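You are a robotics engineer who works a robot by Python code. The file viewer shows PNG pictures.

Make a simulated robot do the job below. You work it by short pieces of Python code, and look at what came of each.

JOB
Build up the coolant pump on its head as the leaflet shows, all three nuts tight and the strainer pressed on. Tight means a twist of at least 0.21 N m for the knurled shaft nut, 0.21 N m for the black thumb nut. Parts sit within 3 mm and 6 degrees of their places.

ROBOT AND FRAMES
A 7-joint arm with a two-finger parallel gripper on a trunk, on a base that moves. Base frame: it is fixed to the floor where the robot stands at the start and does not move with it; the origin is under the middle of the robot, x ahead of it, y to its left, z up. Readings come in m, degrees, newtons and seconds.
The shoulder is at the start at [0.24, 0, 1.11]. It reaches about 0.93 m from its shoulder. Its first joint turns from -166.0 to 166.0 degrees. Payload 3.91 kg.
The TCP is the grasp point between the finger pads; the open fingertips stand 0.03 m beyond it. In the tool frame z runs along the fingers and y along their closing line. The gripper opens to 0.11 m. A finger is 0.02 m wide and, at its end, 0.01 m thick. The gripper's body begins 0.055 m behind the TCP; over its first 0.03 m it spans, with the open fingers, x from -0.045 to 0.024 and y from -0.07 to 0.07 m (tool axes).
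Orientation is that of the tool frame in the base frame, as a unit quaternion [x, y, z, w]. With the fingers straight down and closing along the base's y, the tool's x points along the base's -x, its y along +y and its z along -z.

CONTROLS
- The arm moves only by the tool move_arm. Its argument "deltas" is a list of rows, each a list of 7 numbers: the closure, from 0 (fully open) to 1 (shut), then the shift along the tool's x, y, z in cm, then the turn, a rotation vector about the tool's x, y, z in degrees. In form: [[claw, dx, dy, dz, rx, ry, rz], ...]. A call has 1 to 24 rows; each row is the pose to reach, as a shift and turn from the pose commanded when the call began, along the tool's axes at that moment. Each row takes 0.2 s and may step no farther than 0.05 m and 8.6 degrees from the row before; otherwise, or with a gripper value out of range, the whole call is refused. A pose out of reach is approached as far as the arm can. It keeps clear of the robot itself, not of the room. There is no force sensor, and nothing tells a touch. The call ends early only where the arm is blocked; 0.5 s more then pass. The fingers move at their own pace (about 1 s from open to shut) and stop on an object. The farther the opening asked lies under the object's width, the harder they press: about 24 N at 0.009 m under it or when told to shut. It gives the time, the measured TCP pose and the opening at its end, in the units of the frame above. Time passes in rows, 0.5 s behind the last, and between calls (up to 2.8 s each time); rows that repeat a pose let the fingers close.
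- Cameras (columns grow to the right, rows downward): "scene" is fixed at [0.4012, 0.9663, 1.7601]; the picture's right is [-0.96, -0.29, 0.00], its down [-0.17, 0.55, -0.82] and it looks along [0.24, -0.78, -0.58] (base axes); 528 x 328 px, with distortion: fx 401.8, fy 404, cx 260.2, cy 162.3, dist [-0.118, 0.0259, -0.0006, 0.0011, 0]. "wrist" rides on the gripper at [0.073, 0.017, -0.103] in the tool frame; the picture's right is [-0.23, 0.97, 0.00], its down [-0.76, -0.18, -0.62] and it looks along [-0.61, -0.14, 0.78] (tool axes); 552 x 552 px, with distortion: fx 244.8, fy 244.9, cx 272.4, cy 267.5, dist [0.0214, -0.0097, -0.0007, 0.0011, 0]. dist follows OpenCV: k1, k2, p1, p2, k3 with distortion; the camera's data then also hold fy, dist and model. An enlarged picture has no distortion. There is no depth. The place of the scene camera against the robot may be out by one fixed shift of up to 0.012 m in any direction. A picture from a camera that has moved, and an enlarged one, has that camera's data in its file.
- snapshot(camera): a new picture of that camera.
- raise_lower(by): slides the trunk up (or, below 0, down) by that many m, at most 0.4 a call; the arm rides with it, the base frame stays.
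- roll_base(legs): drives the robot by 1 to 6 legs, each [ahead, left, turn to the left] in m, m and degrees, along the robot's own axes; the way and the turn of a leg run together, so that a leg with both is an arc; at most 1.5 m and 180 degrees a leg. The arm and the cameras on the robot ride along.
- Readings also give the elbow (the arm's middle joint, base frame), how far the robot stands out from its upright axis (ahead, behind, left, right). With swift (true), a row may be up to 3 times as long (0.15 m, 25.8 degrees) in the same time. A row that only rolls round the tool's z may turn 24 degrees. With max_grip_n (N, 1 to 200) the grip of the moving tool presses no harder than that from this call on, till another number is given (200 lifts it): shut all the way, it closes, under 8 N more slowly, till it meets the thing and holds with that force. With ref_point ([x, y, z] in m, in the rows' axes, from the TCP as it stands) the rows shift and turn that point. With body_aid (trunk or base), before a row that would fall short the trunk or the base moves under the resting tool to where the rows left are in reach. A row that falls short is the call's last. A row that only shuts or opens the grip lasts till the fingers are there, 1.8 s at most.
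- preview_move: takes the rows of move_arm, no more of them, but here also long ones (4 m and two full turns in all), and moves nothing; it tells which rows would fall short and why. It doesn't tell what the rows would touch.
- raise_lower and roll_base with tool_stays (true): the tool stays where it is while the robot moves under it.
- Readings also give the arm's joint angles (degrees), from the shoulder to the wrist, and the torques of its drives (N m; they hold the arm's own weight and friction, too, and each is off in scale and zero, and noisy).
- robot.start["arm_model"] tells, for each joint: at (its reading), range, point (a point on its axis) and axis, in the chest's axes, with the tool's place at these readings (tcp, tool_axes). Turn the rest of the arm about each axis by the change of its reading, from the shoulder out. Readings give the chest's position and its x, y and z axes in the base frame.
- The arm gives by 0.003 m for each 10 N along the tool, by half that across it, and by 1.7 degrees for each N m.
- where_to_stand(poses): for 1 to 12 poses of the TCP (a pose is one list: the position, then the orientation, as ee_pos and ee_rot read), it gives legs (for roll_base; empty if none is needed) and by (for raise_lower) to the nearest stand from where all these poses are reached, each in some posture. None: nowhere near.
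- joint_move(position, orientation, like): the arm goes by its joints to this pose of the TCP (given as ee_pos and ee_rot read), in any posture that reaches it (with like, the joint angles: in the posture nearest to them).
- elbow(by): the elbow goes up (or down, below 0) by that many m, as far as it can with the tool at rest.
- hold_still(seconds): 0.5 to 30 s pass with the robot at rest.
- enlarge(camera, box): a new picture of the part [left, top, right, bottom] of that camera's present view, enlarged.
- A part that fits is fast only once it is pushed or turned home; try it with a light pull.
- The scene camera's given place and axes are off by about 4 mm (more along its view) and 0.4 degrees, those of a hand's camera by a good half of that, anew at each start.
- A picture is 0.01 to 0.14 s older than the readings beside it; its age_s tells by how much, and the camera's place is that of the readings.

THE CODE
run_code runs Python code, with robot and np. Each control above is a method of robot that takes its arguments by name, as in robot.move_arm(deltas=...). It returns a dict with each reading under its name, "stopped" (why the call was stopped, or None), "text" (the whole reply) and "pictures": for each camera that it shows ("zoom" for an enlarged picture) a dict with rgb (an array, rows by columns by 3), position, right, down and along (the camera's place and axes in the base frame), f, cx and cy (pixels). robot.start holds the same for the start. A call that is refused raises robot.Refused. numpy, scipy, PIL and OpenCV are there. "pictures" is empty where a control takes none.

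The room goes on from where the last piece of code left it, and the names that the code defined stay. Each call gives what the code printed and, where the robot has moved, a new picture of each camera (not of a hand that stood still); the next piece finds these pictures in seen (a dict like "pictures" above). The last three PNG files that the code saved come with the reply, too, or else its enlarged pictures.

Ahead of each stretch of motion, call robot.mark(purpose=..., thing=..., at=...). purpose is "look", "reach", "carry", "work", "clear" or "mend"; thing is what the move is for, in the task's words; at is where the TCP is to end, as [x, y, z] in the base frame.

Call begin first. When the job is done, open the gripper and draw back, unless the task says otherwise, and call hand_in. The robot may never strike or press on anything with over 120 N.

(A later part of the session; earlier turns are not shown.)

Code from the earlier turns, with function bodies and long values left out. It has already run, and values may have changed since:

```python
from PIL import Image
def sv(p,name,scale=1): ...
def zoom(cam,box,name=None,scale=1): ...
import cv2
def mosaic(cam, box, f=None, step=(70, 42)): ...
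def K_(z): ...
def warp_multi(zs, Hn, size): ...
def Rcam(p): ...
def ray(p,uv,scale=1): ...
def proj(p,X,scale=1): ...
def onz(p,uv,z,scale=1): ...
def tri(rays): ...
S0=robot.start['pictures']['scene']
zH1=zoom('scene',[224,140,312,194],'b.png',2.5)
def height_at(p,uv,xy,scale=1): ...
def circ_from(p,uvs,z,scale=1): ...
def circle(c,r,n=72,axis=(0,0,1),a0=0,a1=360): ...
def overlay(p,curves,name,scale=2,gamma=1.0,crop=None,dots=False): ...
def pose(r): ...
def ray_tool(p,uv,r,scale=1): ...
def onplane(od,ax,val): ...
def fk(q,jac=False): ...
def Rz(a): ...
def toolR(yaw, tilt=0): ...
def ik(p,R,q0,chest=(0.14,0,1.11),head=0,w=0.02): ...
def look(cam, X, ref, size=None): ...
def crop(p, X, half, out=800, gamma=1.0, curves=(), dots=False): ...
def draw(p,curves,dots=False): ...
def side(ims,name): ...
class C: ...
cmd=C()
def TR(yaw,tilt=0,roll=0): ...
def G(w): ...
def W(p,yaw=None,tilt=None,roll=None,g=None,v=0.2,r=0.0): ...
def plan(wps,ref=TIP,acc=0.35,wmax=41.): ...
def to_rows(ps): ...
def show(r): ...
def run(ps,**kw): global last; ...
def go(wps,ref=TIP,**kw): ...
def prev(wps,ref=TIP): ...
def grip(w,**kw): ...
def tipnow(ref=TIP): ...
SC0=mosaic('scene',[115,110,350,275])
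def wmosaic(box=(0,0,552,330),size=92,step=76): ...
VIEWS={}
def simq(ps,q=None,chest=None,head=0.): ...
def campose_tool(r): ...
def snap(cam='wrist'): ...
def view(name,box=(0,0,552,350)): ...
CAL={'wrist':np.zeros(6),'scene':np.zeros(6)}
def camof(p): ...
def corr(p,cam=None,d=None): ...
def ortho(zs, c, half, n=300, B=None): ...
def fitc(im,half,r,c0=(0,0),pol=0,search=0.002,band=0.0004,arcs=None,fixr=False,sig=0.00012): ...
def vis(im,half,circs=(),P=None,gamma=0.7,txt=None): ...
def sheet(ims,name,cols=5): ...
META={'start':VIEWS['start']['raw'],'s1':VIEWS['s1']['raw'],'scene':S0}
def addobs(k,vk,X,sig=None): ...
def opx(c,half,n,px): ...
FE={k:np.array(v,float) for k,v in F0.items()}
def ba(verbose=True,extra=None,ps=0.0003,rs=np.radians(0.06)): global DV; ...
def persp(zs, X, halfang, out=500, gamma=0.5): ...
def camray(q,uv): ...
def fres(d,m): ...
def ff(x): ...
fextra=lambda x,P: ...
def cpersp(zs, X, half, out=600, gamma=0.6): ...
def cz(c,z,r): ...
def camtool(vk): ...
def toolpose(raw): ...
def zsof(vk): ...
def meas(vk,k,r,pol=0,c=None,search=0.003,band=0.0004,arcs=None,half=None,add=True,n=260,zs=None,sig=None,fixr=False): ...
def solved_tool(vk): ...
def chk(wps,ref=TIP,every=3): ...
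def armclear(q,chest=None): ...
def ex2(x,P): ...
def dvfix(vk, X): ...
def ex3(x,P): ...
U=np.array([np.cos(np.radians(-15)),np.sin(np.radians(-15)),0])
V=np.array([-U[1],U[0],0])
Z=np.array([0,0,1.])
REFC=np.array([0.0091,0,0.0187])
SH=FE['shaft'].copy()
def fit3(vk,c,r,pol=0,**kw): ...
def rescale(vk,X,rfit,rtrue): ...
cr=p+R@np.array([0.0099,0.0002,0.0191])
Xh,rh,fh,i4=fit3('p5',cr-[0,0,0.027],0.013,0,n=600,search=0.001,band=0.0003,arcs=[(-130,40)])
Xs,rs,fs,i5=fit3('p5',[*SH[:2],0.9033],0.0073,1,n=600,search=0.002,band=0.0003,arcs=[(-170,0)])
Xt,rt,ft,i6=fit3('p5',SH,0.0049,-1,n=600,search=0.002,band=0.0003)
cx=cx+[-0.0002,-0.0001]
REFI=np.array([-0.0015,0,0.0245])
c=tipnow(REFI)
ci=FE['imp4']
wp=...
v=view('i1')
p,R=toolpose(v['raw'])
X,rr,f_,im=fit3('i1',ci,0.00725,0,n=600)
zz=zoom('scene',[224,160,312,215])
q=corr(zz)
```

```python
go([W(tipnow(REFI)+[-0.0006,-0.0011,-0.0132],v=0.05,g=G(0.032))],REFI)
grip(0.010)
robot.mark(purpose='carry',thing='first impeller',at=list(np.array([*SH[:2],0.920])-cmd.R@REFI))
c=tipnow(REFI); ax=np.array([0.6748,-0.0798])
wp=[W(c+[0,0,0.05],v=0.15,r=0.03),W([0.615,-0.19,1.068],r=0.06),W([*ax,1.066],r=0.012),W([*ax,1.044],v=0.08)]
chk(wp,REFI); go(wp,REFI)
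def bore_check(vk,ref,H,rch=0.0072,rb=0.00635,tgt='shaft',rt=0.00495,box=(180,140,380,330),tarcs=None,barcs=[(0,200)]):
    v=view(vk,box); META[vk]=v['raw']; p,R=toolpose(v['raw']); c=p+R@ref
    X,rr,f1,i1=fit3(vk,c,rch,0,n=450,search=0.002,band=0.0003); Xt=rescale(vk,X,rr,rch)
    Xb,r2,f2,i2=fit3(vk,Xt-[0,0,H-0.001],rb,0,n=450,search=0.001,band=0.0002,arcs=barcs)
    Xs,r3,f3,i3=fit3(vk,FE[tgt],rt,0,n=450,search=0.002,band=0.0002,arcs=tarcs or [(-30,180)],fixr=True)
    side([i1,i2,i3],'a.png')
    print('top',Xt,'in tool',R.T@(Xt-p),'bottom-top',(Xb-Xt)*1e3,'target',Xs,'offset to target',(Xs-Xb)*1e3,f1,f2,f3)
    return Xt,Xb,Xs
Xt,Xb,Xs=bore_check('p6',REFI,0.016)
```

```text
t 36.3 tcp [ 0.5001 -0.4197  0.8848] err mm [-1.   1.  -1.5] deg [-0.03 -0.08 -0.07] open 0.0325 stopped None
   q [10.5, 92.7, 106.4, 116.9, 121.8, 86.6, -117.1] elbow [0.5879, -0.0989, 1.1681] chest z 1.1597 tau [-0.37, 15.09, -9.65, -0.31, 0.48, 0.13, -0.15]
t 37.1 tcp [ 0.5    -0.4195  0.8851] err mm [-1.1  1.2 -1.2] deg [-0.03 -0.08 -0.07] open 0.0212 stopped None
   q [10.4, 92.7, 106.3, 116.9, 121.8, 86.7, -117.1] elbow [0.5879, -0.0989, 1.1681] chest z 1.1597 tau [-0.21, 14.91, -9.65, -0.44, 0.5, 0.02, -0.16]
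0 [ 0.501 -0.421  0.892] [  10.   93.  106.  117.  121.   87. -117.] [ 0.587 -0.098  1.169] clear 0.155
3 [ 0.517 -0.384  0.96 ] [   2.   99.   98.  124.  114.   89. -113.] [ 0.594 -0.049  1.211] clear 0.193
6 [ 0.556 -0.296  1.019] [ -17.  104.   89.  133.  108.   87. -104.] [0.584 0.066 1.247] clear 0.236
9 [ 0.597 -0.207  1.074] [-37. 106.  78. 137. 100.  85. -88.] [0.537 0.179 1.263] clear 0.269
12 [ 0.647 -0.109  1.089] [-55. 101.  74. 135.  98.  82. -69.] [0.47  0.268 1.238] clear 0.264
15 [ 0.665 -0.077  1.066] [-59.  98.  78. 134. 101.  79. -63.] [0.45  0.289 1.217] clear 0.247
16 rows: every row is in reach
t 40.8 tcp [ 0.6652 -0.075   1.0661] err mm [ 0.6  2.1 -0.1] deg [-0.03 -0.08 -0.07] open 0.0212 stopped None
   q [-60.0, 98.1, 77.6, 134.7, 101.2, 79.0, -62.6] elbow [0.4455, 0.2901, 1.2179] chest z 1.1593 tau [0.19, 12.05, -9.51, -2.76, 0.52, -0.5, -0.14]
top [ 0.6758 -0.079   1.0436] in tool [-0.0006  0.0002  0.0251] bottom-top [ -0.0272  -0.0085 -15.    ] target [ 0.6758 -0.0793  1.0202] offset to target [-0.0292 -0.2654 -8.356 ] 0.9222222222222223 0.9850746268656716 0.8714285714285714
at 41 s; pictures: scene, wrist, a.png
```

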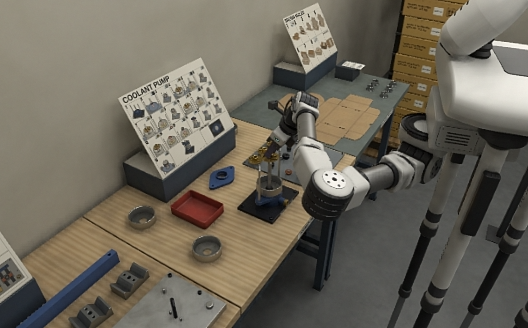

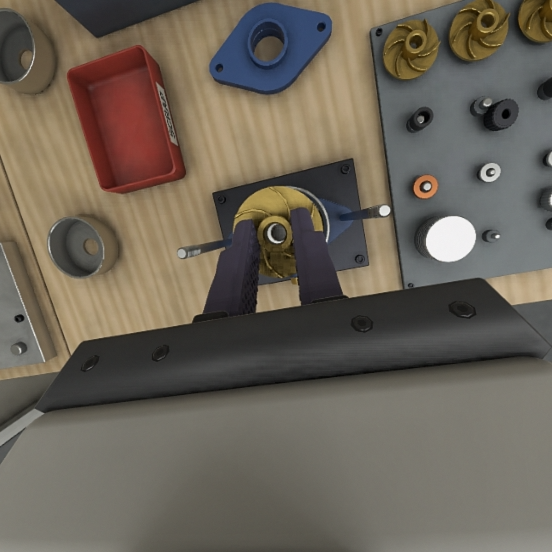

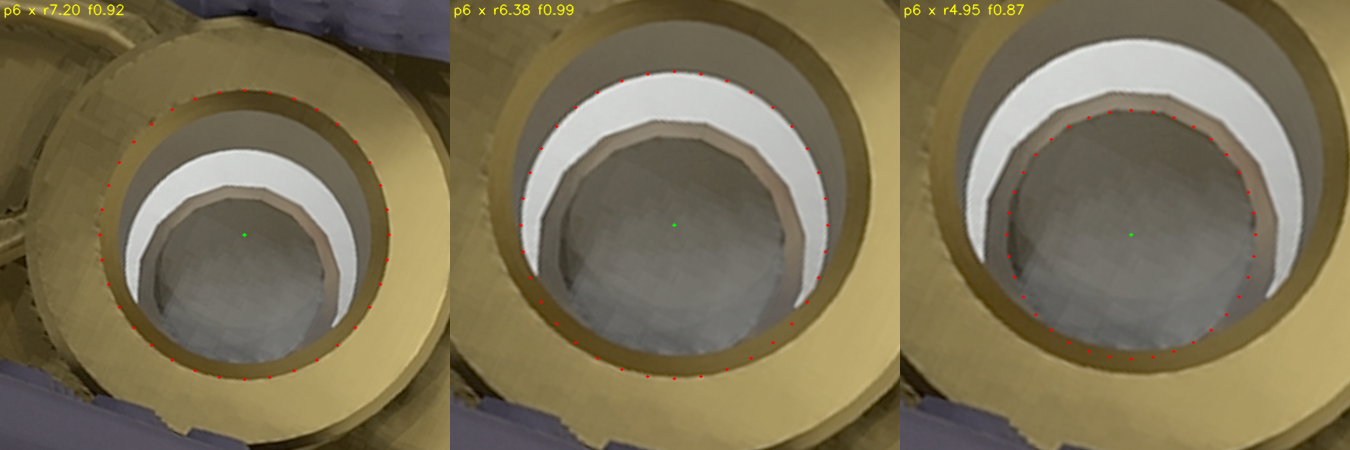

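```python
c=tipnow(REFI); cx=c[:2]+[0,-0.0003]
go([W([*cx,1.015],v=0.03),W([*cx,0.932],v=0.08),W([*cx,0.9202],v=0.03)],REFI)
zz=zoom('scene',[224,160,312,215]); sv(zz,'c.png',2)
cS=corr(zH1)
for k,uv,z in(('imp1',(468,257),0.8713),('imp2',(607,132),0.8713),('imp3',(738,19),0.8713),('sp1',(974,108),0.8673),('sp2',(716,348),0.8673)): FE[k]=onz(cS,uv,z,2.5)
ims=[]
for k in('imp1','imp2','imp3','sp1','sp2'):
    ims.append(meas('p1',k,0.0072,0,add=False,search=0.005)); print(k,FE[k],meas.last)
for k in('imp1','imp2','imp3','sp1','sp2'): ims.append(vis(ortho(SC0,FE[k],0.0142,260),0.0142,[((0,0),0.0072)]))
sheet(ims,'a.png',5)
side([cpersp(VIEWS['p1']['zs'],[0.78,-0.35,0.86],0.09,900,0.8)['rgb']],'b.png')
```

```text
t 43.9 tcp [ 0.6643 -0.0767  0.9415] err mm [-0.3  0.7 -0.9] deg [-0.03 -0.08 -0.07] open 0.0212 stopped None
   q [-59.3, 89.4, 96.9, 136.2, 122.0, 72.9, -67.1] elbow [0.4552, 0.2932, 1.1526] chest z 1.1593 tau [-0.4, 11.83, -9.24, 0.46, 0.6, -0.48, -0.17]
imp1 [ 0.7905 -0.2844  0.8713] (array([ 0.7899, -0.285 ,  0.8713]), np.float64(0.007184674926909782), 0.9111111111111111)
imp2 [ 0.7728 -0.3531  0.8713] (array([ 0.7719, -0.3525,  0.8713]), np.float64(0.0071753881219293394), 0.8555555555555555)
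imp3 [ 0.7544 -0.4195  0.8713] (array([ 0.7537, -0.4145,  0.8713]), np.float64(0.006284059251162313), 0.13333333333333333)
sp1 [ 0.6821 -0.4008  0.8673] (array([ 0.6818, -0.3976,  0.8673]), np.float64(0.007912605189869576), 0.16666666666666666)
sp2 [ 0.7186 -0.2694  0.8673] (array([ 0.7178, -0.267 ,  0.8673]), np.float64(0.0071746990446747245), 0.8)
at 44 s; pictures: scene, wrist, c.png, a.png, b.png
```

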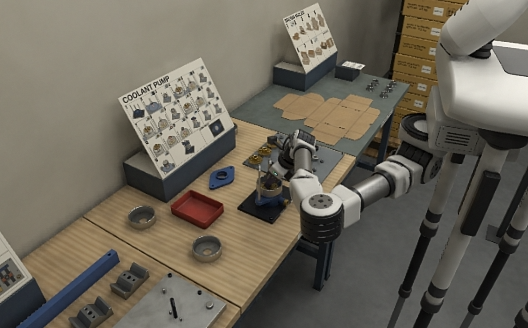

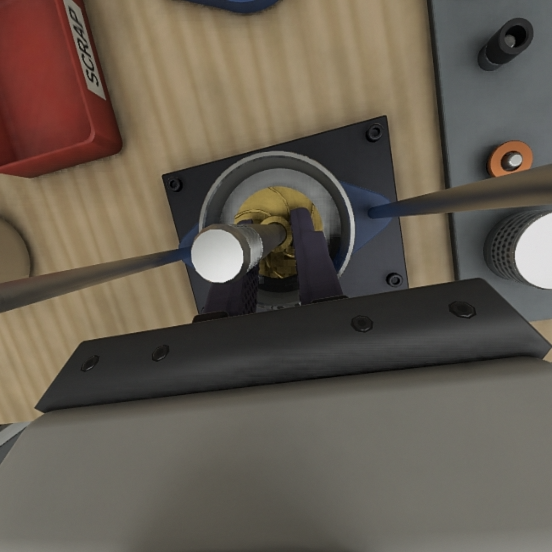

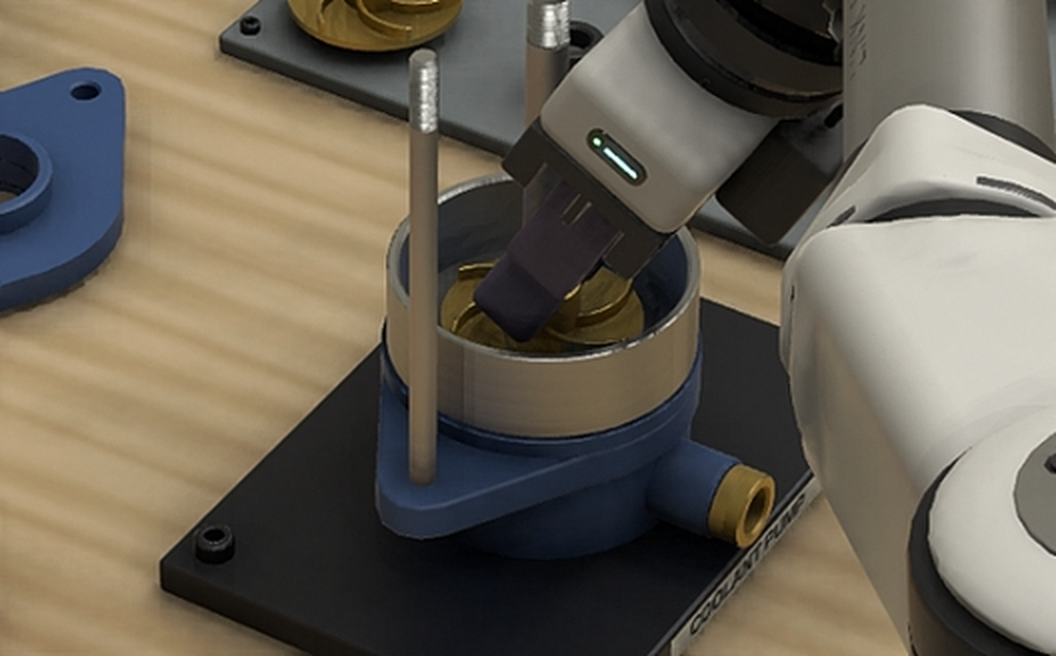

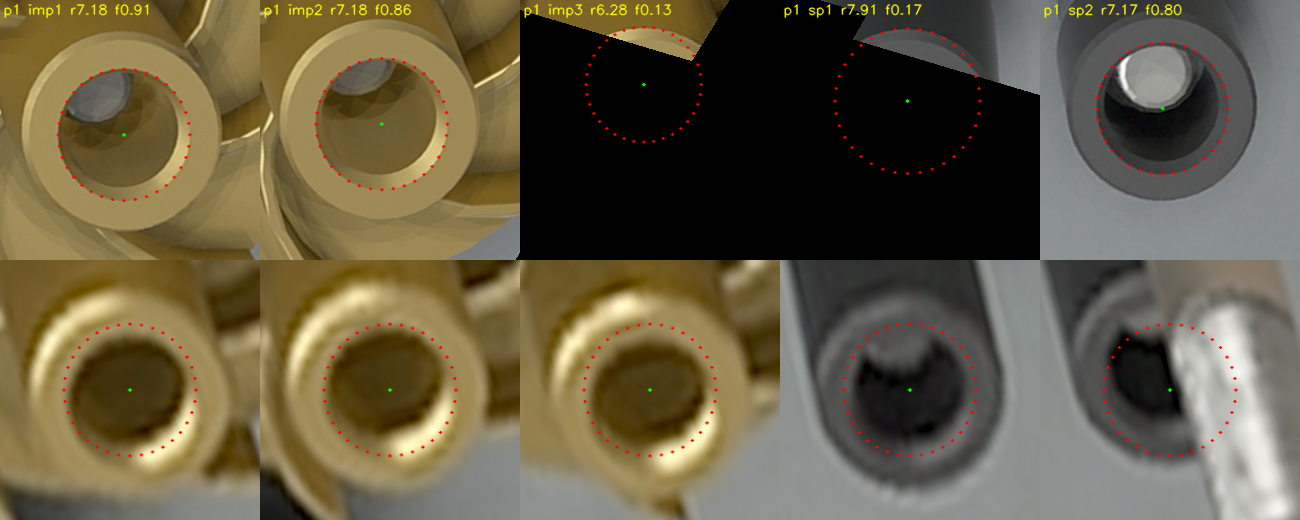

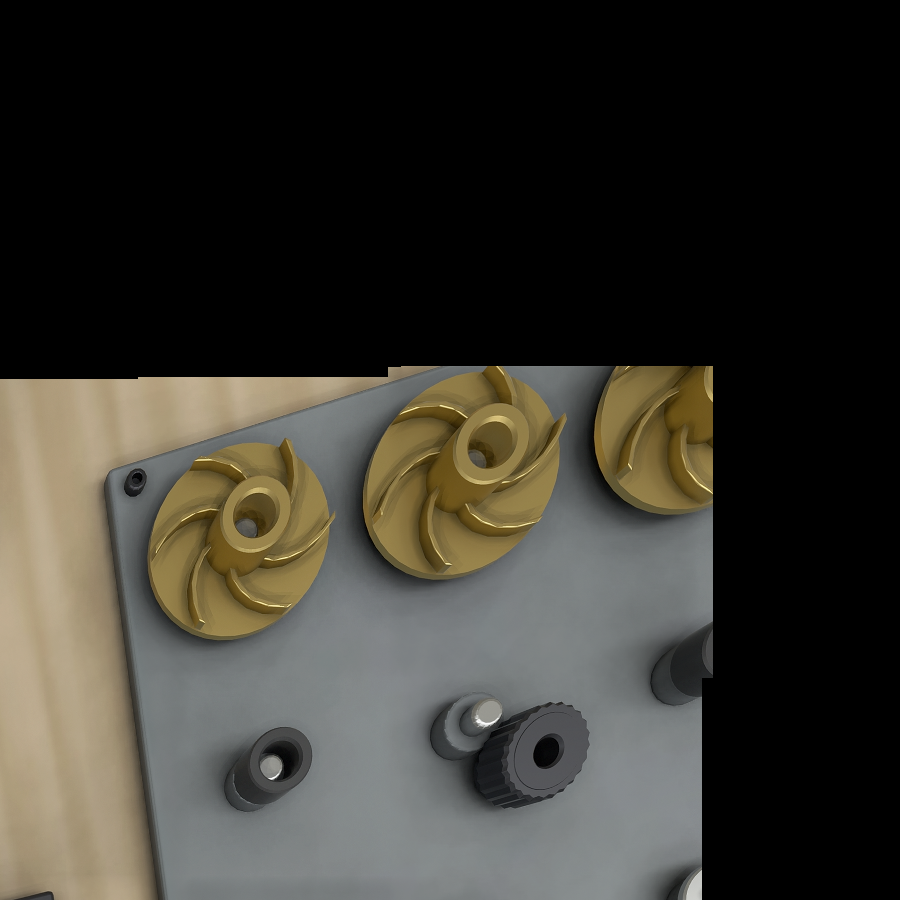

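```python
REFS=np.array([0.0002,0,0.0235])
robot.mark(purpose='clear',thing='first impeller',at=list(cmd.p-0.033*U+0.055*Z))
grip(0.032)
c=tipnow(REFS); cs=FE['sp1']
wp=[W(c-0.033*U+0.060*Z,r=0.012,v=0.15),W(c-0.036*U-0.11*V+0.060*Z,r=0.04),W(cs+[0,0,0.05],g=G(0.035),r=0.025),W(cs+[0,0,0.015],v=0.1),W(cs+[0,0,0.0005],v=0.05)]
chk(wp,REFS)
robot.mark(purpose='reach',thing='second black sleeve',at=list(cs-cmd.R@REFS))
go(wp,REFS)
def pre_check(vk,c,ref,rch=0.0072,box=(180,140,380,330),rescl=True,pol=0):
    v=view(vk,box); META[vk]=v['raw']; p,R=toolpose(v['raw'])
    X,rr,f_,im=fit3(vk,c,rch,pol,n=500,band=0.0003); X2=rescale(vk,X,rr,rch)
    print(X,round(rr*1e3,3),f_,'need',(X-(p+R@ref))*1e3,'by size',(X2-(p+R@ref))*1e3)
    side([im,cpersp(v['zs'],c,0.035,500)['rgb']],'a.png'); return X-(p+R@ref),X2-(p+R@ref)
d=pre_check('s4',cs,REFS)
def scene_pump(z,name='b.png',extra=()):
    u,vv=proj(corr(S0,'scene'),[*SH[:2],z])[0]
    zz=zoom('scene',[int(u-44),int(vv-27),int(u+44),int(vv+27)]); q=corr(zz)
    Image.fromarray(draw(crop(q,[*SH[:2],z],150,900,0.7),extra,True)).save(name); return q
scene_pump(0.92,extra=[cz(SH,0.9193,0.0107),cz(SH,0.9245,0.0446)]);
```

```text
t 44.7 tcp [ 0.6642 -0.0767  0.9415] err mm [-0.4  0.7 -0.9] deg [-0.03 -0.08 -0.07] open 0.032 stopped None
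   q [-59.3, 89.4, 96.9, 136.2, 122.1, 72.9, -67.1] elbow [0.4552, 0.2932, 1.1526] chest z 1.1593 tau [-0.34, 12.15, -9.38, 0.01, 0.45, -0.4, -0.15]
0 [ 0.662 -0.077  0.948] [-59.  90.  96. 137. 121.  74. -68.] [0.455 0.293 1.155] clear 0.157
3 [ 0.626 -0.092  1.002] [-58.  94.  87. 142. 113.  79. -72.] [0.459 0.288 1.187] clear 0.210
6 [ 0.611 -0.204  0.994] [-35.  95.  89. 137. 115.  86. -89.] [0.553 0.181 1.19 ] clear 0.199
9 [ 0.644 -0.311  0.963] [-17.  92.  94. 120. 119.  85. -91.] [0.594 0.073 1.172] clear 0.152
12 [ 0.671 -0.397  0.921] [ -3.  89.  98. 103. 122.  81. -89.] [ 0.601 -0.013  1.147] clear 0.117
15 [ 0.671 -0.398  0.888] [ -3.  86. 100. 102. 125.  79. -90.] [ 0.6   -0.017  1.13 ] clear 0.100
16 rows: every row is in reach
t 48.3 tcp [ 0.6696 -0.3971  0.8875] err mm [-1.3  0.7 -0.8] deg [-0.07  0.04  0.14] open 0.0351 stopped None
   q [-3.2, 85.6, 99.8, 102.1, 125.8, 79.9, -89.8] elbow [0.6004, -0.0168, 1.1283] chest z 1.1593 tau [-0.22, 16.09, -10.17, 0.44, 0.61, -0.27, -0.19]
[ 0.6828 -0.4017  0.8673] 7.237 1.0 need [ 0.8264 -2.1775 -0.6347] by size [ 0.8165 -2.2487  0.1047]
at 48 s; pictures: scene, wrist, a.png, b.png
```

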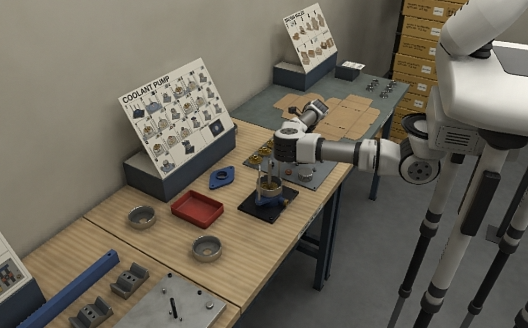

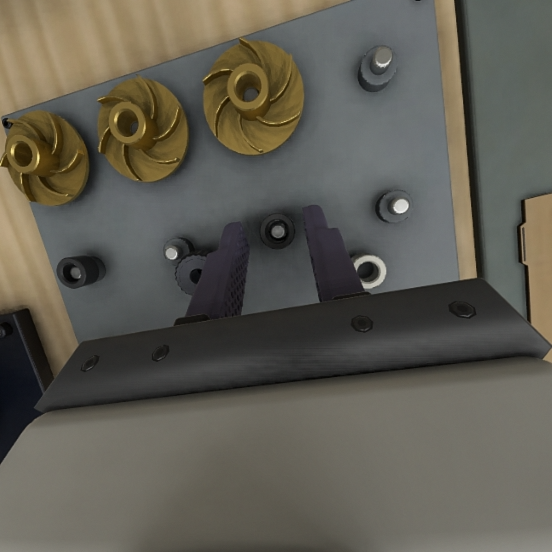

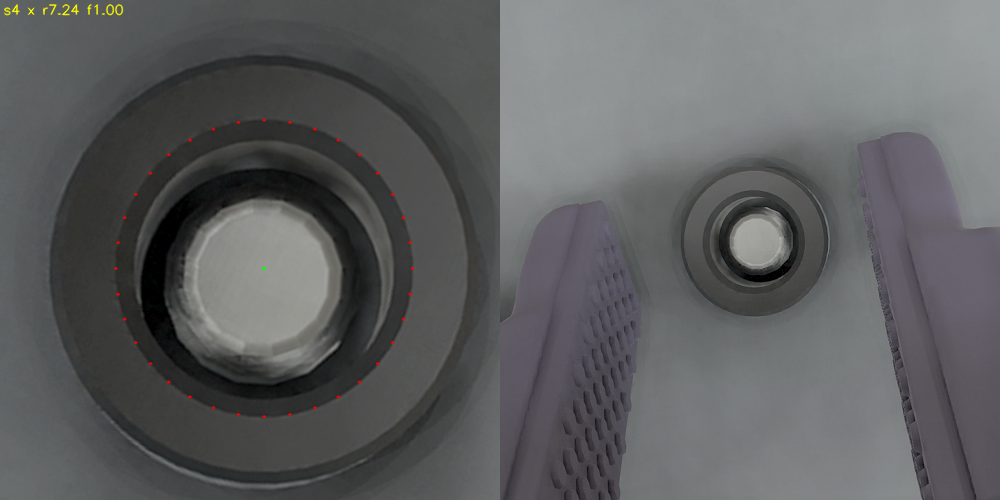

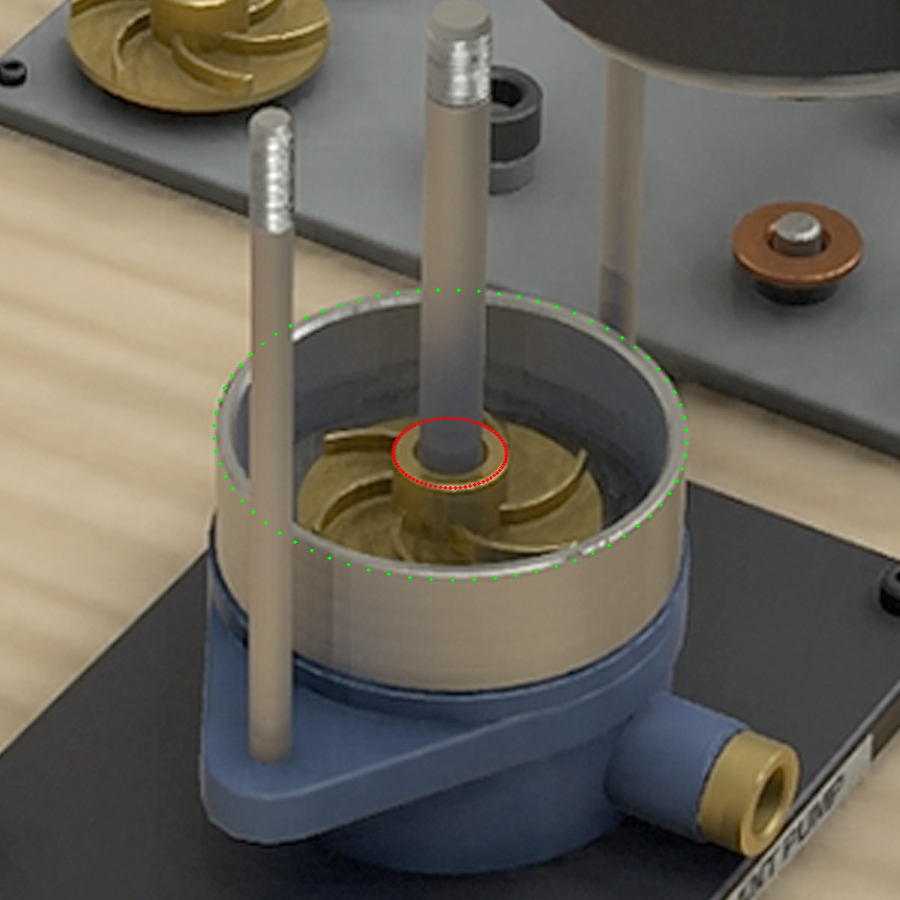

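```python
VIEWS['s4']['zs']=wmosaic((0,0,552,350))
cmd.p=cmd.p+np.array([-0.0003,0.0009,-0.0008]); ax=np.array([0.6745,-0.0792])
def shiftgrip(d,w,w0=None):
    a=(cmd.yaw,cmd.tilt,cmd.roll); p=cmd.p+np.array(d)
    return run([(p,a,cmd.g if w0 is None else G(w0)),(p,a,G(w))])
shiftgrip([0.0008,-0.0022,0],0.010)
robot.mark(purpose='carry',thing='second black sleeve',at=list(np.array([*SH[:2],0.932])-cmd.R@REFS))
c=tipnow(REFS)
wp=[W(c+[0,0,0.015],v=0.06),W(c+[0,0,0.06],v=0.15,r=0.03),W([0.665,-0.22,1.064],r=0.05),W([*ax,1.062],r=0.012),W([*ax,1.040],v=0.08)]
wp[0]['r']=0.001
go(wp,REFS)
Xt,Xb,Xs=bore_check('p7',REFS,0.012)
```

```text
t 49.2 tcp [ 0.67   -0.3992  0.8879] err mm [-1.4 -0.1  0.4] deg [-0.07  0.04  0.14] open 0.02 stopped None
   q [-2.9, 85.5, 99.8, 101.6, 125.8, 79.8, -89.6] elbow [0.6006, -0.0196, 1.1237] chest z 1.1593 tau [-0.37, 16.58, -10.48, 0.22, 0.55, -0.17, -0.14]
t 52.6 tcp [ 0.6642 -0.0766  1.0614] err mm [ 0.9 -0.4  0.9] deg [-0.07  0.04  0.14] open 0.02 stopped None
   q [-58.7, 91.2, 76.8, 135.2, 105.3, 84.5, -61.9] elbow [0.457, 0.2889, 1.181] chest z 1.1668 tau [-0.74, 11.87, -9.22, -1.42, 0.51, -0.52, -0.18]
top [ 0.6755 -0.078   1.0411] in tool [0.0003 0.0002 0.0231] bottom-top [ -0.0129  -0.0392 -11.    ] target [ 0.6765 -0.078   1.0202] offset to target [ 1.0049  0.0387 -9.8144] 1.0 0.9552238805970149 0.6428571428571429
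at 53 s; pictures: scene, wrist, a.png
```

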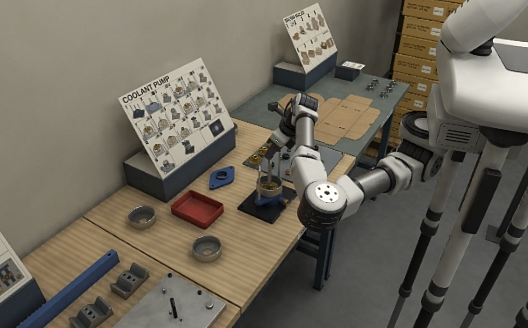

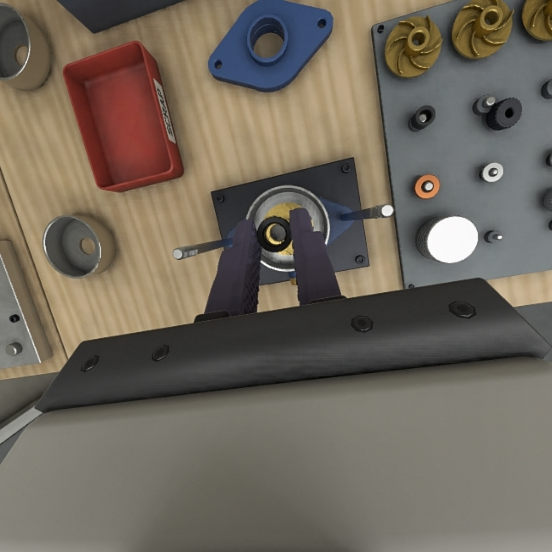

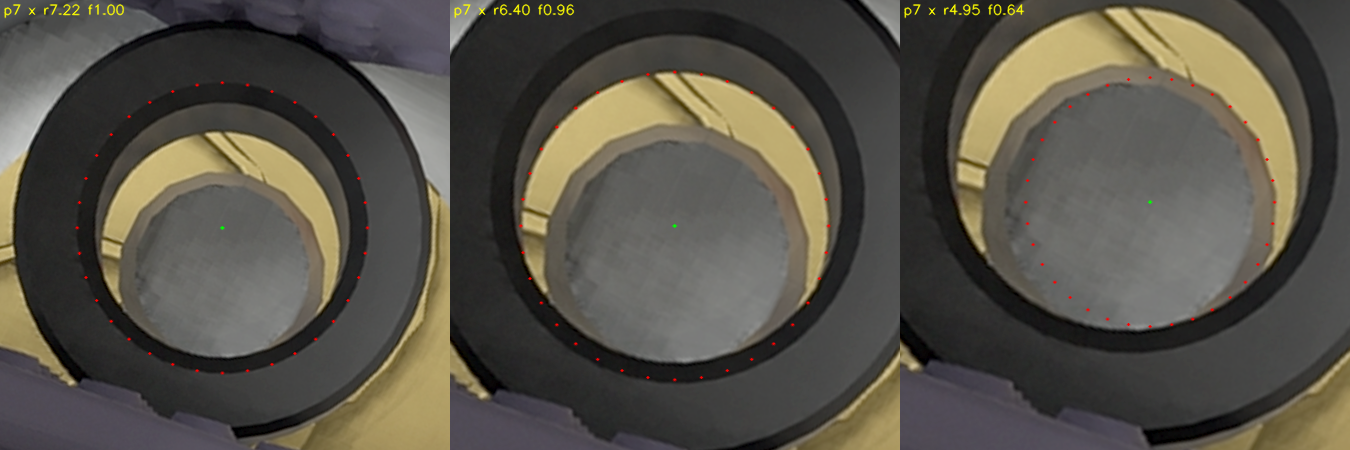

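```python
def bore_check(vk,ref,H,rch=0.0072,rb=0.00638,box=(180,140,380,330),tarcs=[(0,180)],barcs=[(0,200)],new=True):
    if new: v=view(vk,box); META[vk]=v['raw']
    p,R=toolpose(META[vk]); c=p+R@ref
    X,rr,f1,i1=fit3(vk,c,rch,0,n=450,search=0.002,band=0.0003); Xt=rescale(vk,X,rr,rch)
    Xb,r2,f2,i2=fit3(vk,Xt-[0,0,H-0.001],rb,0,n=450,search=0.001,band=0.0002,arcs=barcs)
    Xs,r3,f3,i3=fit3(vk,[*Xb[:2],SH[2]-0.0025],0.0059,0,n=450,search=0.0013,band=0.0002,arcs=tarcs,fixr=True)
    side([i1,i2,i3],'a.png')
    print('top',Xt,'in tool',R.T@(Xt-p),'bottom-top',(Xb-Xt)*1e3,'target',Xs,'offset to target',(Xs-Xb)*1e3,f1,f2,f3)
    return Xt,Xb,Xs
bore_check('p6',REFI,0.016,new=False); Xt,Xb,Xs=bore_check('p7',REFS,0.012,new=False)
```

```text
top [ 0.6758 -0.079   1.0436] in tool [-0.0006  0.0002  0.0251] bottom-top [ -0.0276  -0.0129 -15.    ] target [ 0.6758 -0.0792  1.0177] offset to target [ -0.0077  -0.1899 -10.856 ] 0.9222222222222223 0.9850746268656716 1.0
top [ 0.6755 -0.078   1.0411] in tool [0.0003 0.0002 0.0231] bottom-top [ -0.0117  -0.036  -11.    ] target [ 0.6757 -0.0781  1.0177] offset to target [  0.1739  -0.1059 -12.3144] 1.0 0.9701492537313433 0.95
at 53 s; pictures: a.png
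```

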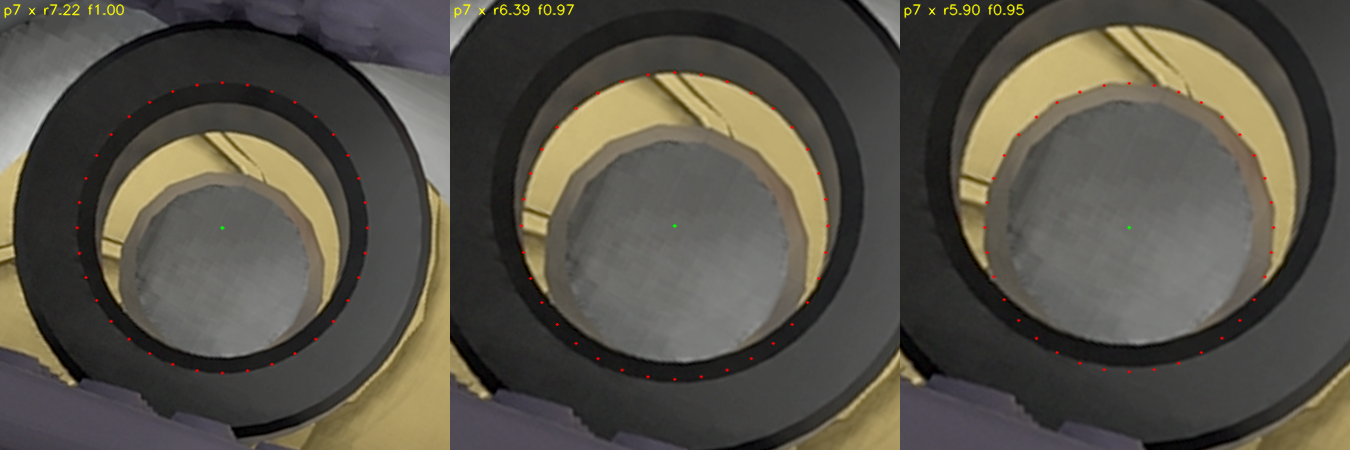

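```python
c=tipnow(REFS); cx=c[:2]+[0.00017,-0.0001]
go([W([*cx,1.015],v=0.03),W([*cx,0.944],v=0.08),W([*cx,0.9315],v=0.03)],REFS)
robot.mark(purpose='clear',thing='second black sleeve',at=list(cmd.p-0.033*U+0.055*Z))
grip(0.031)
REFC=np.array([0.0095,0,0.0189]); c=tipnow(REFS)+cmd.R@(REFC-REFS); cc=FE['cupB']
wp=[W(c-0.035*U+0.055*Z,r=0.014,v=0.15),W(c-0.040*U+0.12*V+0.045*Z,g=G(0.06),r=0.04),W(cc+[0,0,0.060],g=0,r=0.025),W(cc+[0,0,0.02],v=0.1),W(cc+[0,0,0.0],v=0.06)]
chk(wp,REFC)
robot.mark(purpose='reach',thing='second stage cup',at=list(cc-cmd.R@REFC))
go(wp,REFC)
def cup_check(vk,ref=REFC,box=(150,100,400,330),shaft=False):
    v=view(vk,box); META[vk]=v['raw']; p,R=toolpose(v['raw']); cr=p+R@ref
    Xh,rh,fh,i1=fit3(vk,cr-[0,0,0.027],0.01303,0,n=450,search=0.004,band=0.0003,arcs=None); 
    Xi,ri,fi,i2=fit3(vk,Xh+[0,0,0.027],0.0410,1,n=900,search=0.001,band=0.0005)
    ims=[i1,cv2.resize(i2,(450,450))]
    print('hole',Xh,rh,fh,'rim',Xi,ri,fi,'need',(Xh+[0,0,0.027]-cr)*1e3,'by size',(rescale(vk,Xh,rh,0.01303)+[0,0,0.027]-cr)*1e3)
    Xs=None
    if shaft:
        Xs,r3,f3,i3=fit3(vk,[*Xh[:2],SH[2]-0.0025],0.0059,0,n=450,search=0.003,band=0.0002,arcs=[(-20,190)],fixr=True); ims.append(i3); print('shaft',Xs,f3,'offset',(Xs-Xh)*1e3)
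    side(ims,'a.png'); return Xh,Xs,cr
cup_check('c2')
scene_pump(0.92,extra=[cz(SH,0.9313,0.0105),cz(SH,0.9245,0.0446)]);
```

```text
t 55.3 tcp [ 0.6624 -0.0752  0.952 ] err mm [-1.1  1.1  0. ] deg [-0.07  0.04  0.14] open 0.02 stopped None
   q [-59.9, 83.8, 93.8, 136.3, 122.8, 78.3, -63.9] elbow [0.4505, 0.2909, 1.1261] chest z 1.1668 tau [-0.62, 11.55, -9.18, 0.3, 0.56, -0.48, -0.14]
t 56.0 tcp [ 0.6624 -0.0752  0.952 ] err mm [-1.1  1.1  0. ] deg [-0.07  0.04  0.14] open 0.0311 stopped None
   q [-59.9, 83.8, 93.8, 136.3, 122.8, 78.3, -63.9] elbow [0.4505, 0.2909, 1.1261] chest z 1.1668 tau [-0.24, 12.08, -9.45, 0.6, 0.47, -0.41, -0.14]
0 [ 0.66  -0.075  0.957] [-60.  84.  93. 137. 122.  79. -64.] [0.449 0.293 1.128] clear 0.164
3 [ 0.636 -0.041  1.005] [-68.  87.  86. 142. 113.  80. -60.] [0.407 0.32  1.151] clear 0.214
6 [0.669 0.066 0.991] [-82.  85.  87. 134. 109.  72. -39.] [0.322 0.351 1.138] clear 0.211
9 [0.731 0.155 0.96 ] [-83.  83.  90. 117. 106.  66. -20.] [0.317 0.351 1.122] clear 0.231
12 [0.771 0.21  0.913] [-81.  79.  93. 104. 105.  61.  -9.] [0.33  0.344 1.099] clear 0.260
15 [0.771 0.21  0.881] [-81.  77.  95. 102. 108.  59.  -8.] [0.33  0.34  1.083] clear 0.255
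16 rows: every row is in reach
t 59.6 tcp [0.7711 0.2101 0.8804] err mm [-0.1 -0.2 -0.4] deg [-0.06 -0.33 -0.08] open 0.1087 stopped None
   q [-81.1, 77.1, 95.1, 102.5, 107.7, 58.9, -8.1] elbow [0.3253, 0.3442, 1.0818] chest z 1.1668 tau [-0.8, 15.8, -11.13, 1.63, 0.11, -0.73, -0.21]
hole [0.7882 0.2053 0.8415] 0.013055058207894597 0.9555555555555556 rim [0.7881 0.2051 0.8685] 0.040993563126476014 0.8 need [0.066  0.1769 0.    ] by size [0.0519 0.149  0.3092]
at 60 s; pictures: scene, wrist, a.png, b.png
```

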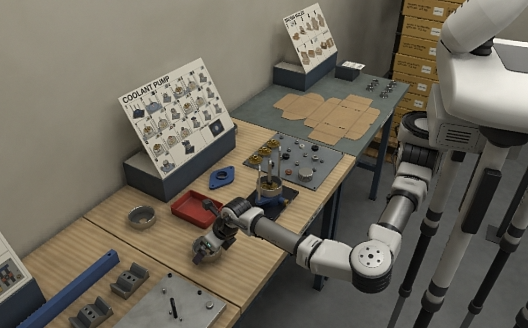

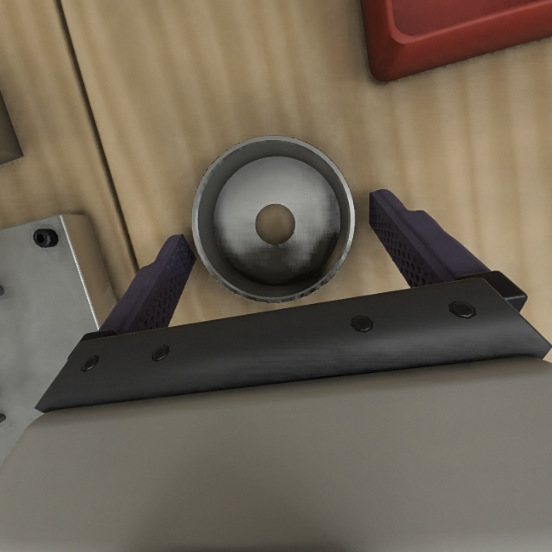

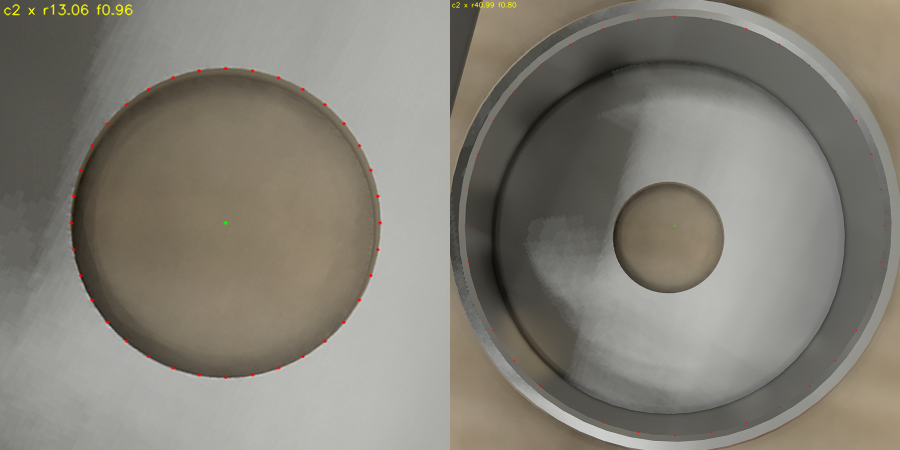

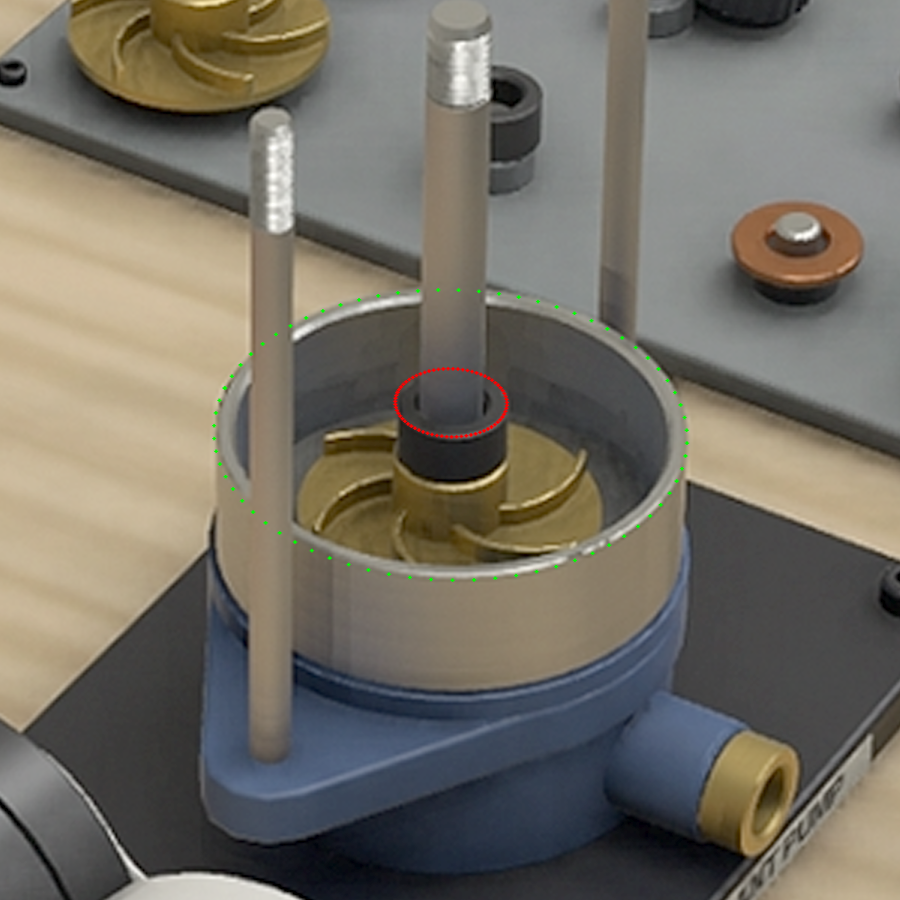

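```python
grip(0.074)
robot.mark(purpose='carry',thing='second stage cup',at=list(np.array([*SH[:2],0.9525])-cmd.R@REFC))
c=tipnow(REFC); ax=np.array([0.6747,-0.0792])
wp=[W(c+[0,0,0.05],v=0.15,r=0.03),W([0.72,0.07,1.078],r=0.06),W([*ax,1.078],r=0.015),W([*ax,1.058],v=0.08)]
go(wp,REFC)
Xh,Xs,cr=cup_check('p8',shaft=True)
```

```text
t 60.3 tcp [0.7711 0.2103 0.8805] err mm [-0.1  0.  -0.3] deg [-0.11 -0.1  -0.23] open 0.0885 stopped None
   q [-81.1, 77.0, 95.1, 102.4, 107.6, 59.0, -8.0] elbow [0.3253, 0.3442, 1.0818] chest z 1.1668 tau [0.22, 15.54, -10.82, 1.31, -0.09, -0.57, -0.16]
t 63.5 tcp [ 0.659  -0.0757  1.0708] err mm [ 1.2 -1.   0.9] deg [ 0.11  0.13 -0.05] open 0.0885 stopped None
   q [-60.5, 98.2, 78.4, 135.9, 101.6, 78.5, -63.5] elbow [0.4442, 0.2909, 1.227] chest z 1.1698 tau [-0.75, 11.97, -10.96, -2.93, 0.77, -0.67, -0.12]
hole [ 0.6756 -0.0804  1.031 ] 0.013066168043044342 0.8 rim [ 0.6756 -0.0806  1.058 ] 0.040937748263849584 0.7777777777777778 need [ 0.0325 -0.0462  0.    ] by size [ 0.0129 -0.0866  0.4459]
shaft [ 0.6752 -0.0797  1.0177] 0.9571428571428572 offset [ -0.3553   0.7169 -13.2555]
at 64 s; pictures: scene, wrist, a.png
```

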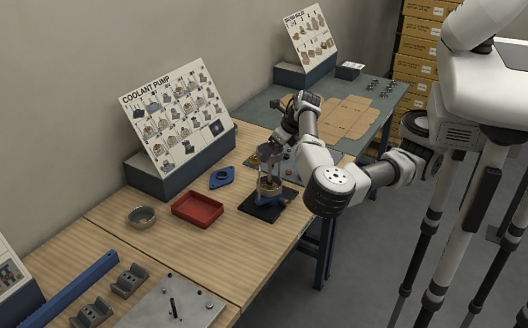

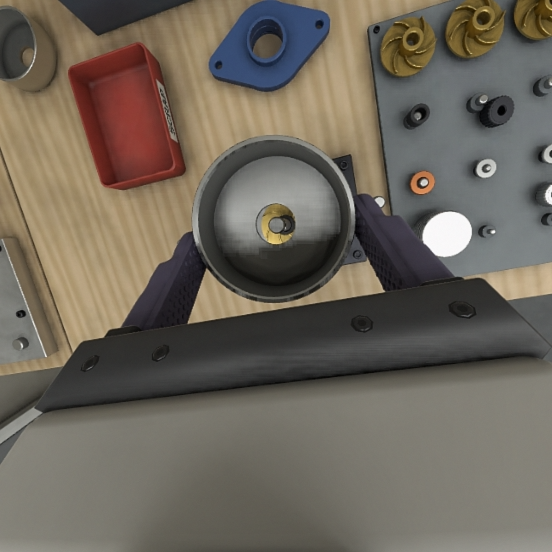

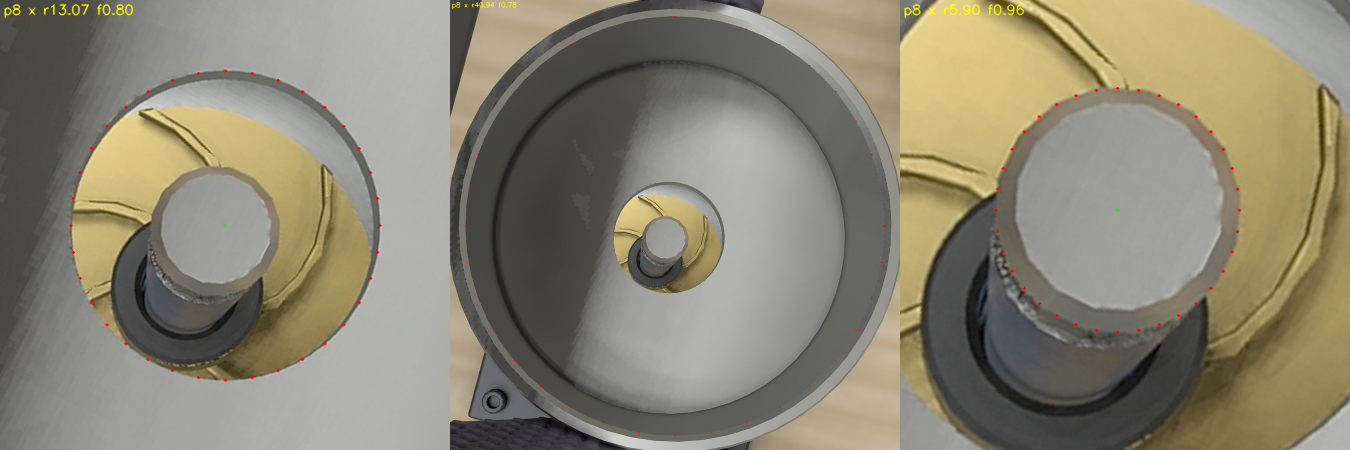

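```python
c=tipnow(REFC); cx=c[:2]+[-0.0005,0.00065]
go([W([*cx,1.045],v=0.05),W([*cx,0.966],v=0.09),W([*cx,0.951],v=0.025)],REFC)
scene_pump(0.94,'a.png',extra=[cz(SH,0.9525,0.0446),cz(SH,0.9245,0.0446)]);
ims=[]
for k in('imp3','imp2','sp2','white'):
    ims.append(meas('s4',k,0.0072,0,add=False,search=0.004)); print(k,FE[k],meas.last)
sheet(ims,'b.png',4)
```

```text
t 65.8 tcp [ 0.6582 -0.0737  0.964 ] err mm [0.9 0.3 1.1] deg [-0.02 -0.22 -0.19] open 0.0885 stopped None
   q [-60.3, 90.8, 95.3, 137.6, 120.1, 73.2, -67.2] elbow [0.4489, 0.2952, 1.174] chest z 1.1699 tau [-0.51, 11.86, -8.66, -0.28, 0.19, -0.17, -0.11]
imp3 [ 0.7544 -0.4195  0.8713] (array([ 0.7554, -0.421 ,  0.8713]), np.float64(0.007223547969513584), 0.9777777777777777)
imp2 [ 0.7728 -0.3531  0.8713] (array([ 0.7734, -0.3533,  0.8713]), np.float64(0.007225785664423137), 0.9444444444444444)
sp2 [ 0.7186 -0.2694  0.8673] (array([ 0.7191, -0.2673,  0.8673]), np.float64(0.007237317813538727), 0.8)
white [ 0.6355 -0.4392  0.86  ] (array([ 0.6366, -0.4394,  0.86  ]), np.float64(0.007225150564185979), 0.6333333333333333)
at 66 s; pictures: scene, wrist, a.png, b.png
```

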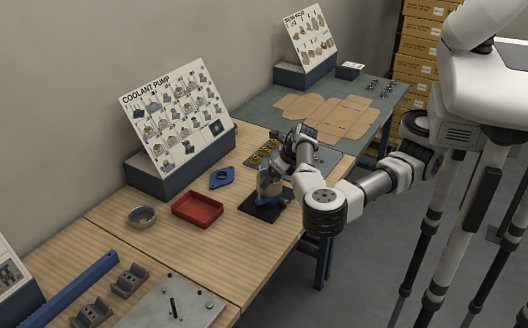

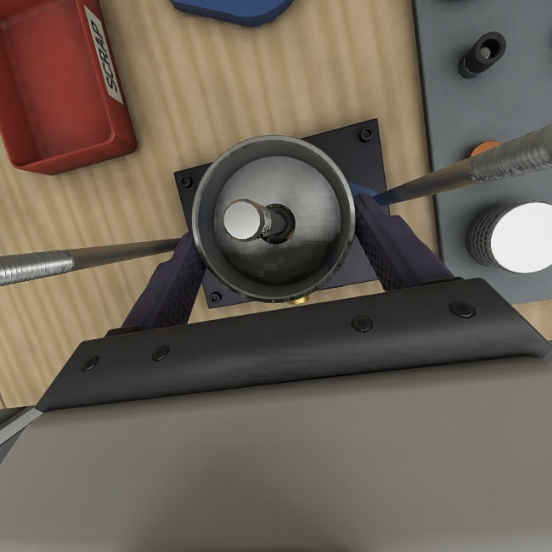

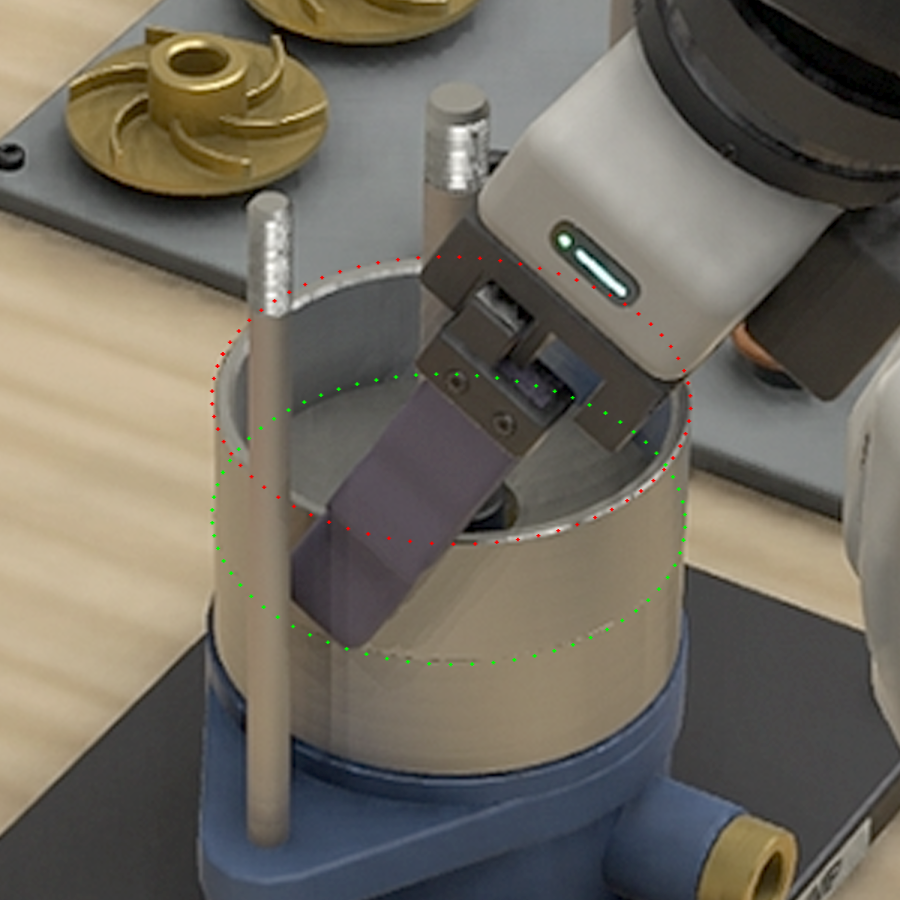

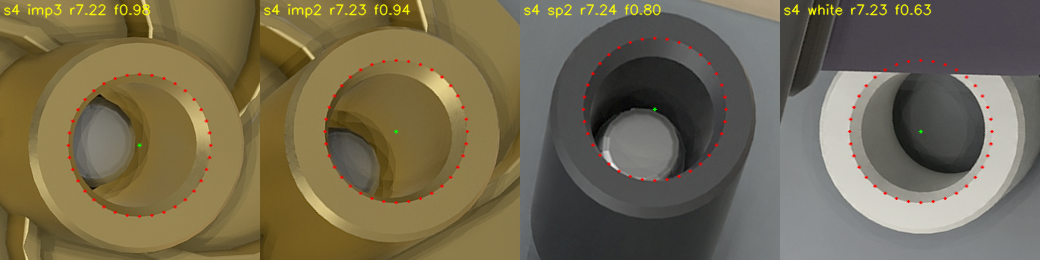

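```python
robot.mark(purpose='clear',thing='second stage cup',at=list(cmd.p-0.033*U+0.055*Z))
grip(0.0945)
for k in('imp3','imp2','imp1','sp2','white'): meas('s4',k,0.0072,0,search=0.004)
meas('s4','sp1',0.0072,0,search=0.004)
for k in('imp2','imp1','sp2'): meas('p1',k,0.0072,0,search=0.004)
meas('s1','sp1',0.0072,0,search=0.004); print(meas.last)
for k in('imp1','imp2','imp3','sp1'): addobs(k,'scene',FE[k])
def ex4(x,P): return np.r_[ex3(x,P),(P['imp1'][2]-P['imp2'][2])/0.0002,(P['imp3'][2]-P['imp2'][2])/0.0002,(P['sp1'][2]-P['sp2'][2])/0.0002]
ba(extra=ex4,ps=0.0009,rs=np.radians(0.12),verbose=False); print(CAL)
for k in('imp1','imp2','imp3','sp2','white','shaft','rodL','rodR'): print(k,FE[k])
c=tipnow(REFI); ci=FE['imp3']
wp=[W(c-0.020*U+0.030*Z,v=0.1,r=0.01),W(c-0.034*U+0.052*Z,r=0.012,v=0.15),W(c-0.040*U-0.13*V+0.045*Z,g=G(0.06),r=0.05),W(ci+[0,0,0.05],g=G(0.035),r=0.025),W(ci+[0,0,0.015],v=0.1),W(ci+[0,0,0.001],v=0.05)]
chk(wp,REFI)
```

```text
t 66.6 tcp [ 0.6586 -0.0731  0.9622] err mm [ 1.3  0.9 -0.7] deg [-0.02 -0.22 -0.19] open 0.0945 stopped None
   q [-60.3, 90.6, 95.6, 137.6, 120.5, 73.1, -67.3] elbow [0.4505, 0.2989, 1.168] chest z 1.1698 tau [-0.23, 12.07, -9.27, -0.24, 0.47, -0.39, -0.14]
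(array([ 0.6824, -0.4015,  0.8673]), np.float64(0.007246529530323273), 0.7888888888888889)
{'wrist': array([-0.001 , -0.0004,  0.0032,  0.0027, -0.0016,  0.004 ]), 'scene': array([ 0.0093,  0.    ,  0.0039,  0.0031,  0.004 , -0.0027])}
imp1 [ 0.7909 -0.2857  0.8711]
imp2 [ 0.7729 -0.3534  0.8711]
imp3 [ 0.7549 -0.421   0.871 ]
sp2 [ 0.7186 -0.2677  0.8673]
white [ 0.6361 -0.4394  0.8595]
shaft [ 0.6755 -0.0788  1.0203]
rodL [ 0.692  -0.0171  1.0351]
rodR [ 0.6591 -0.1406  1.0351]
0 [ 0.654 -0.073  0.969] [-60.  91.  95. 138. 119.  74. -68.] [0.449 0.297 1.174] clear 0.177
3 [ 0.616 -0.093  1.013] [-59.  95.  87. 144. 112.  79. -74.] [0.457 0.289 1.202] clear 0.224
6 [ 0.601 -0.207  1.002] [-35.  95.  90. 138. 115.  86. -91.] [0.555 0.176 1.204] clear 0.211
9 [ 0.665 -0.304  0.976] [-19.  93.  94. 118. 118.  83. -88.] [0.593 0.082 1.186] clear 0.155
12 [ 0.731 -0.398  0.949] [ -3.  90.  96.  93. 119.  78. -80.] [ 0.602 -0.014  1.166] clear 0.125
15 [ 0.745 -0.418  0.901] [  1.  86.  99.  86. 122.  74. -79.] [ 0.599 -0.039  1.14 ] clear 0.097
16 [ 0.745 -0.418  0.894] [  1.  86.  99.  86. 123.  73. -79.] [ 0.598 -0.04   1.136] clear 0.093
17 rows: every row is in reach
at 67 s; pictures: scene, wrist
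```

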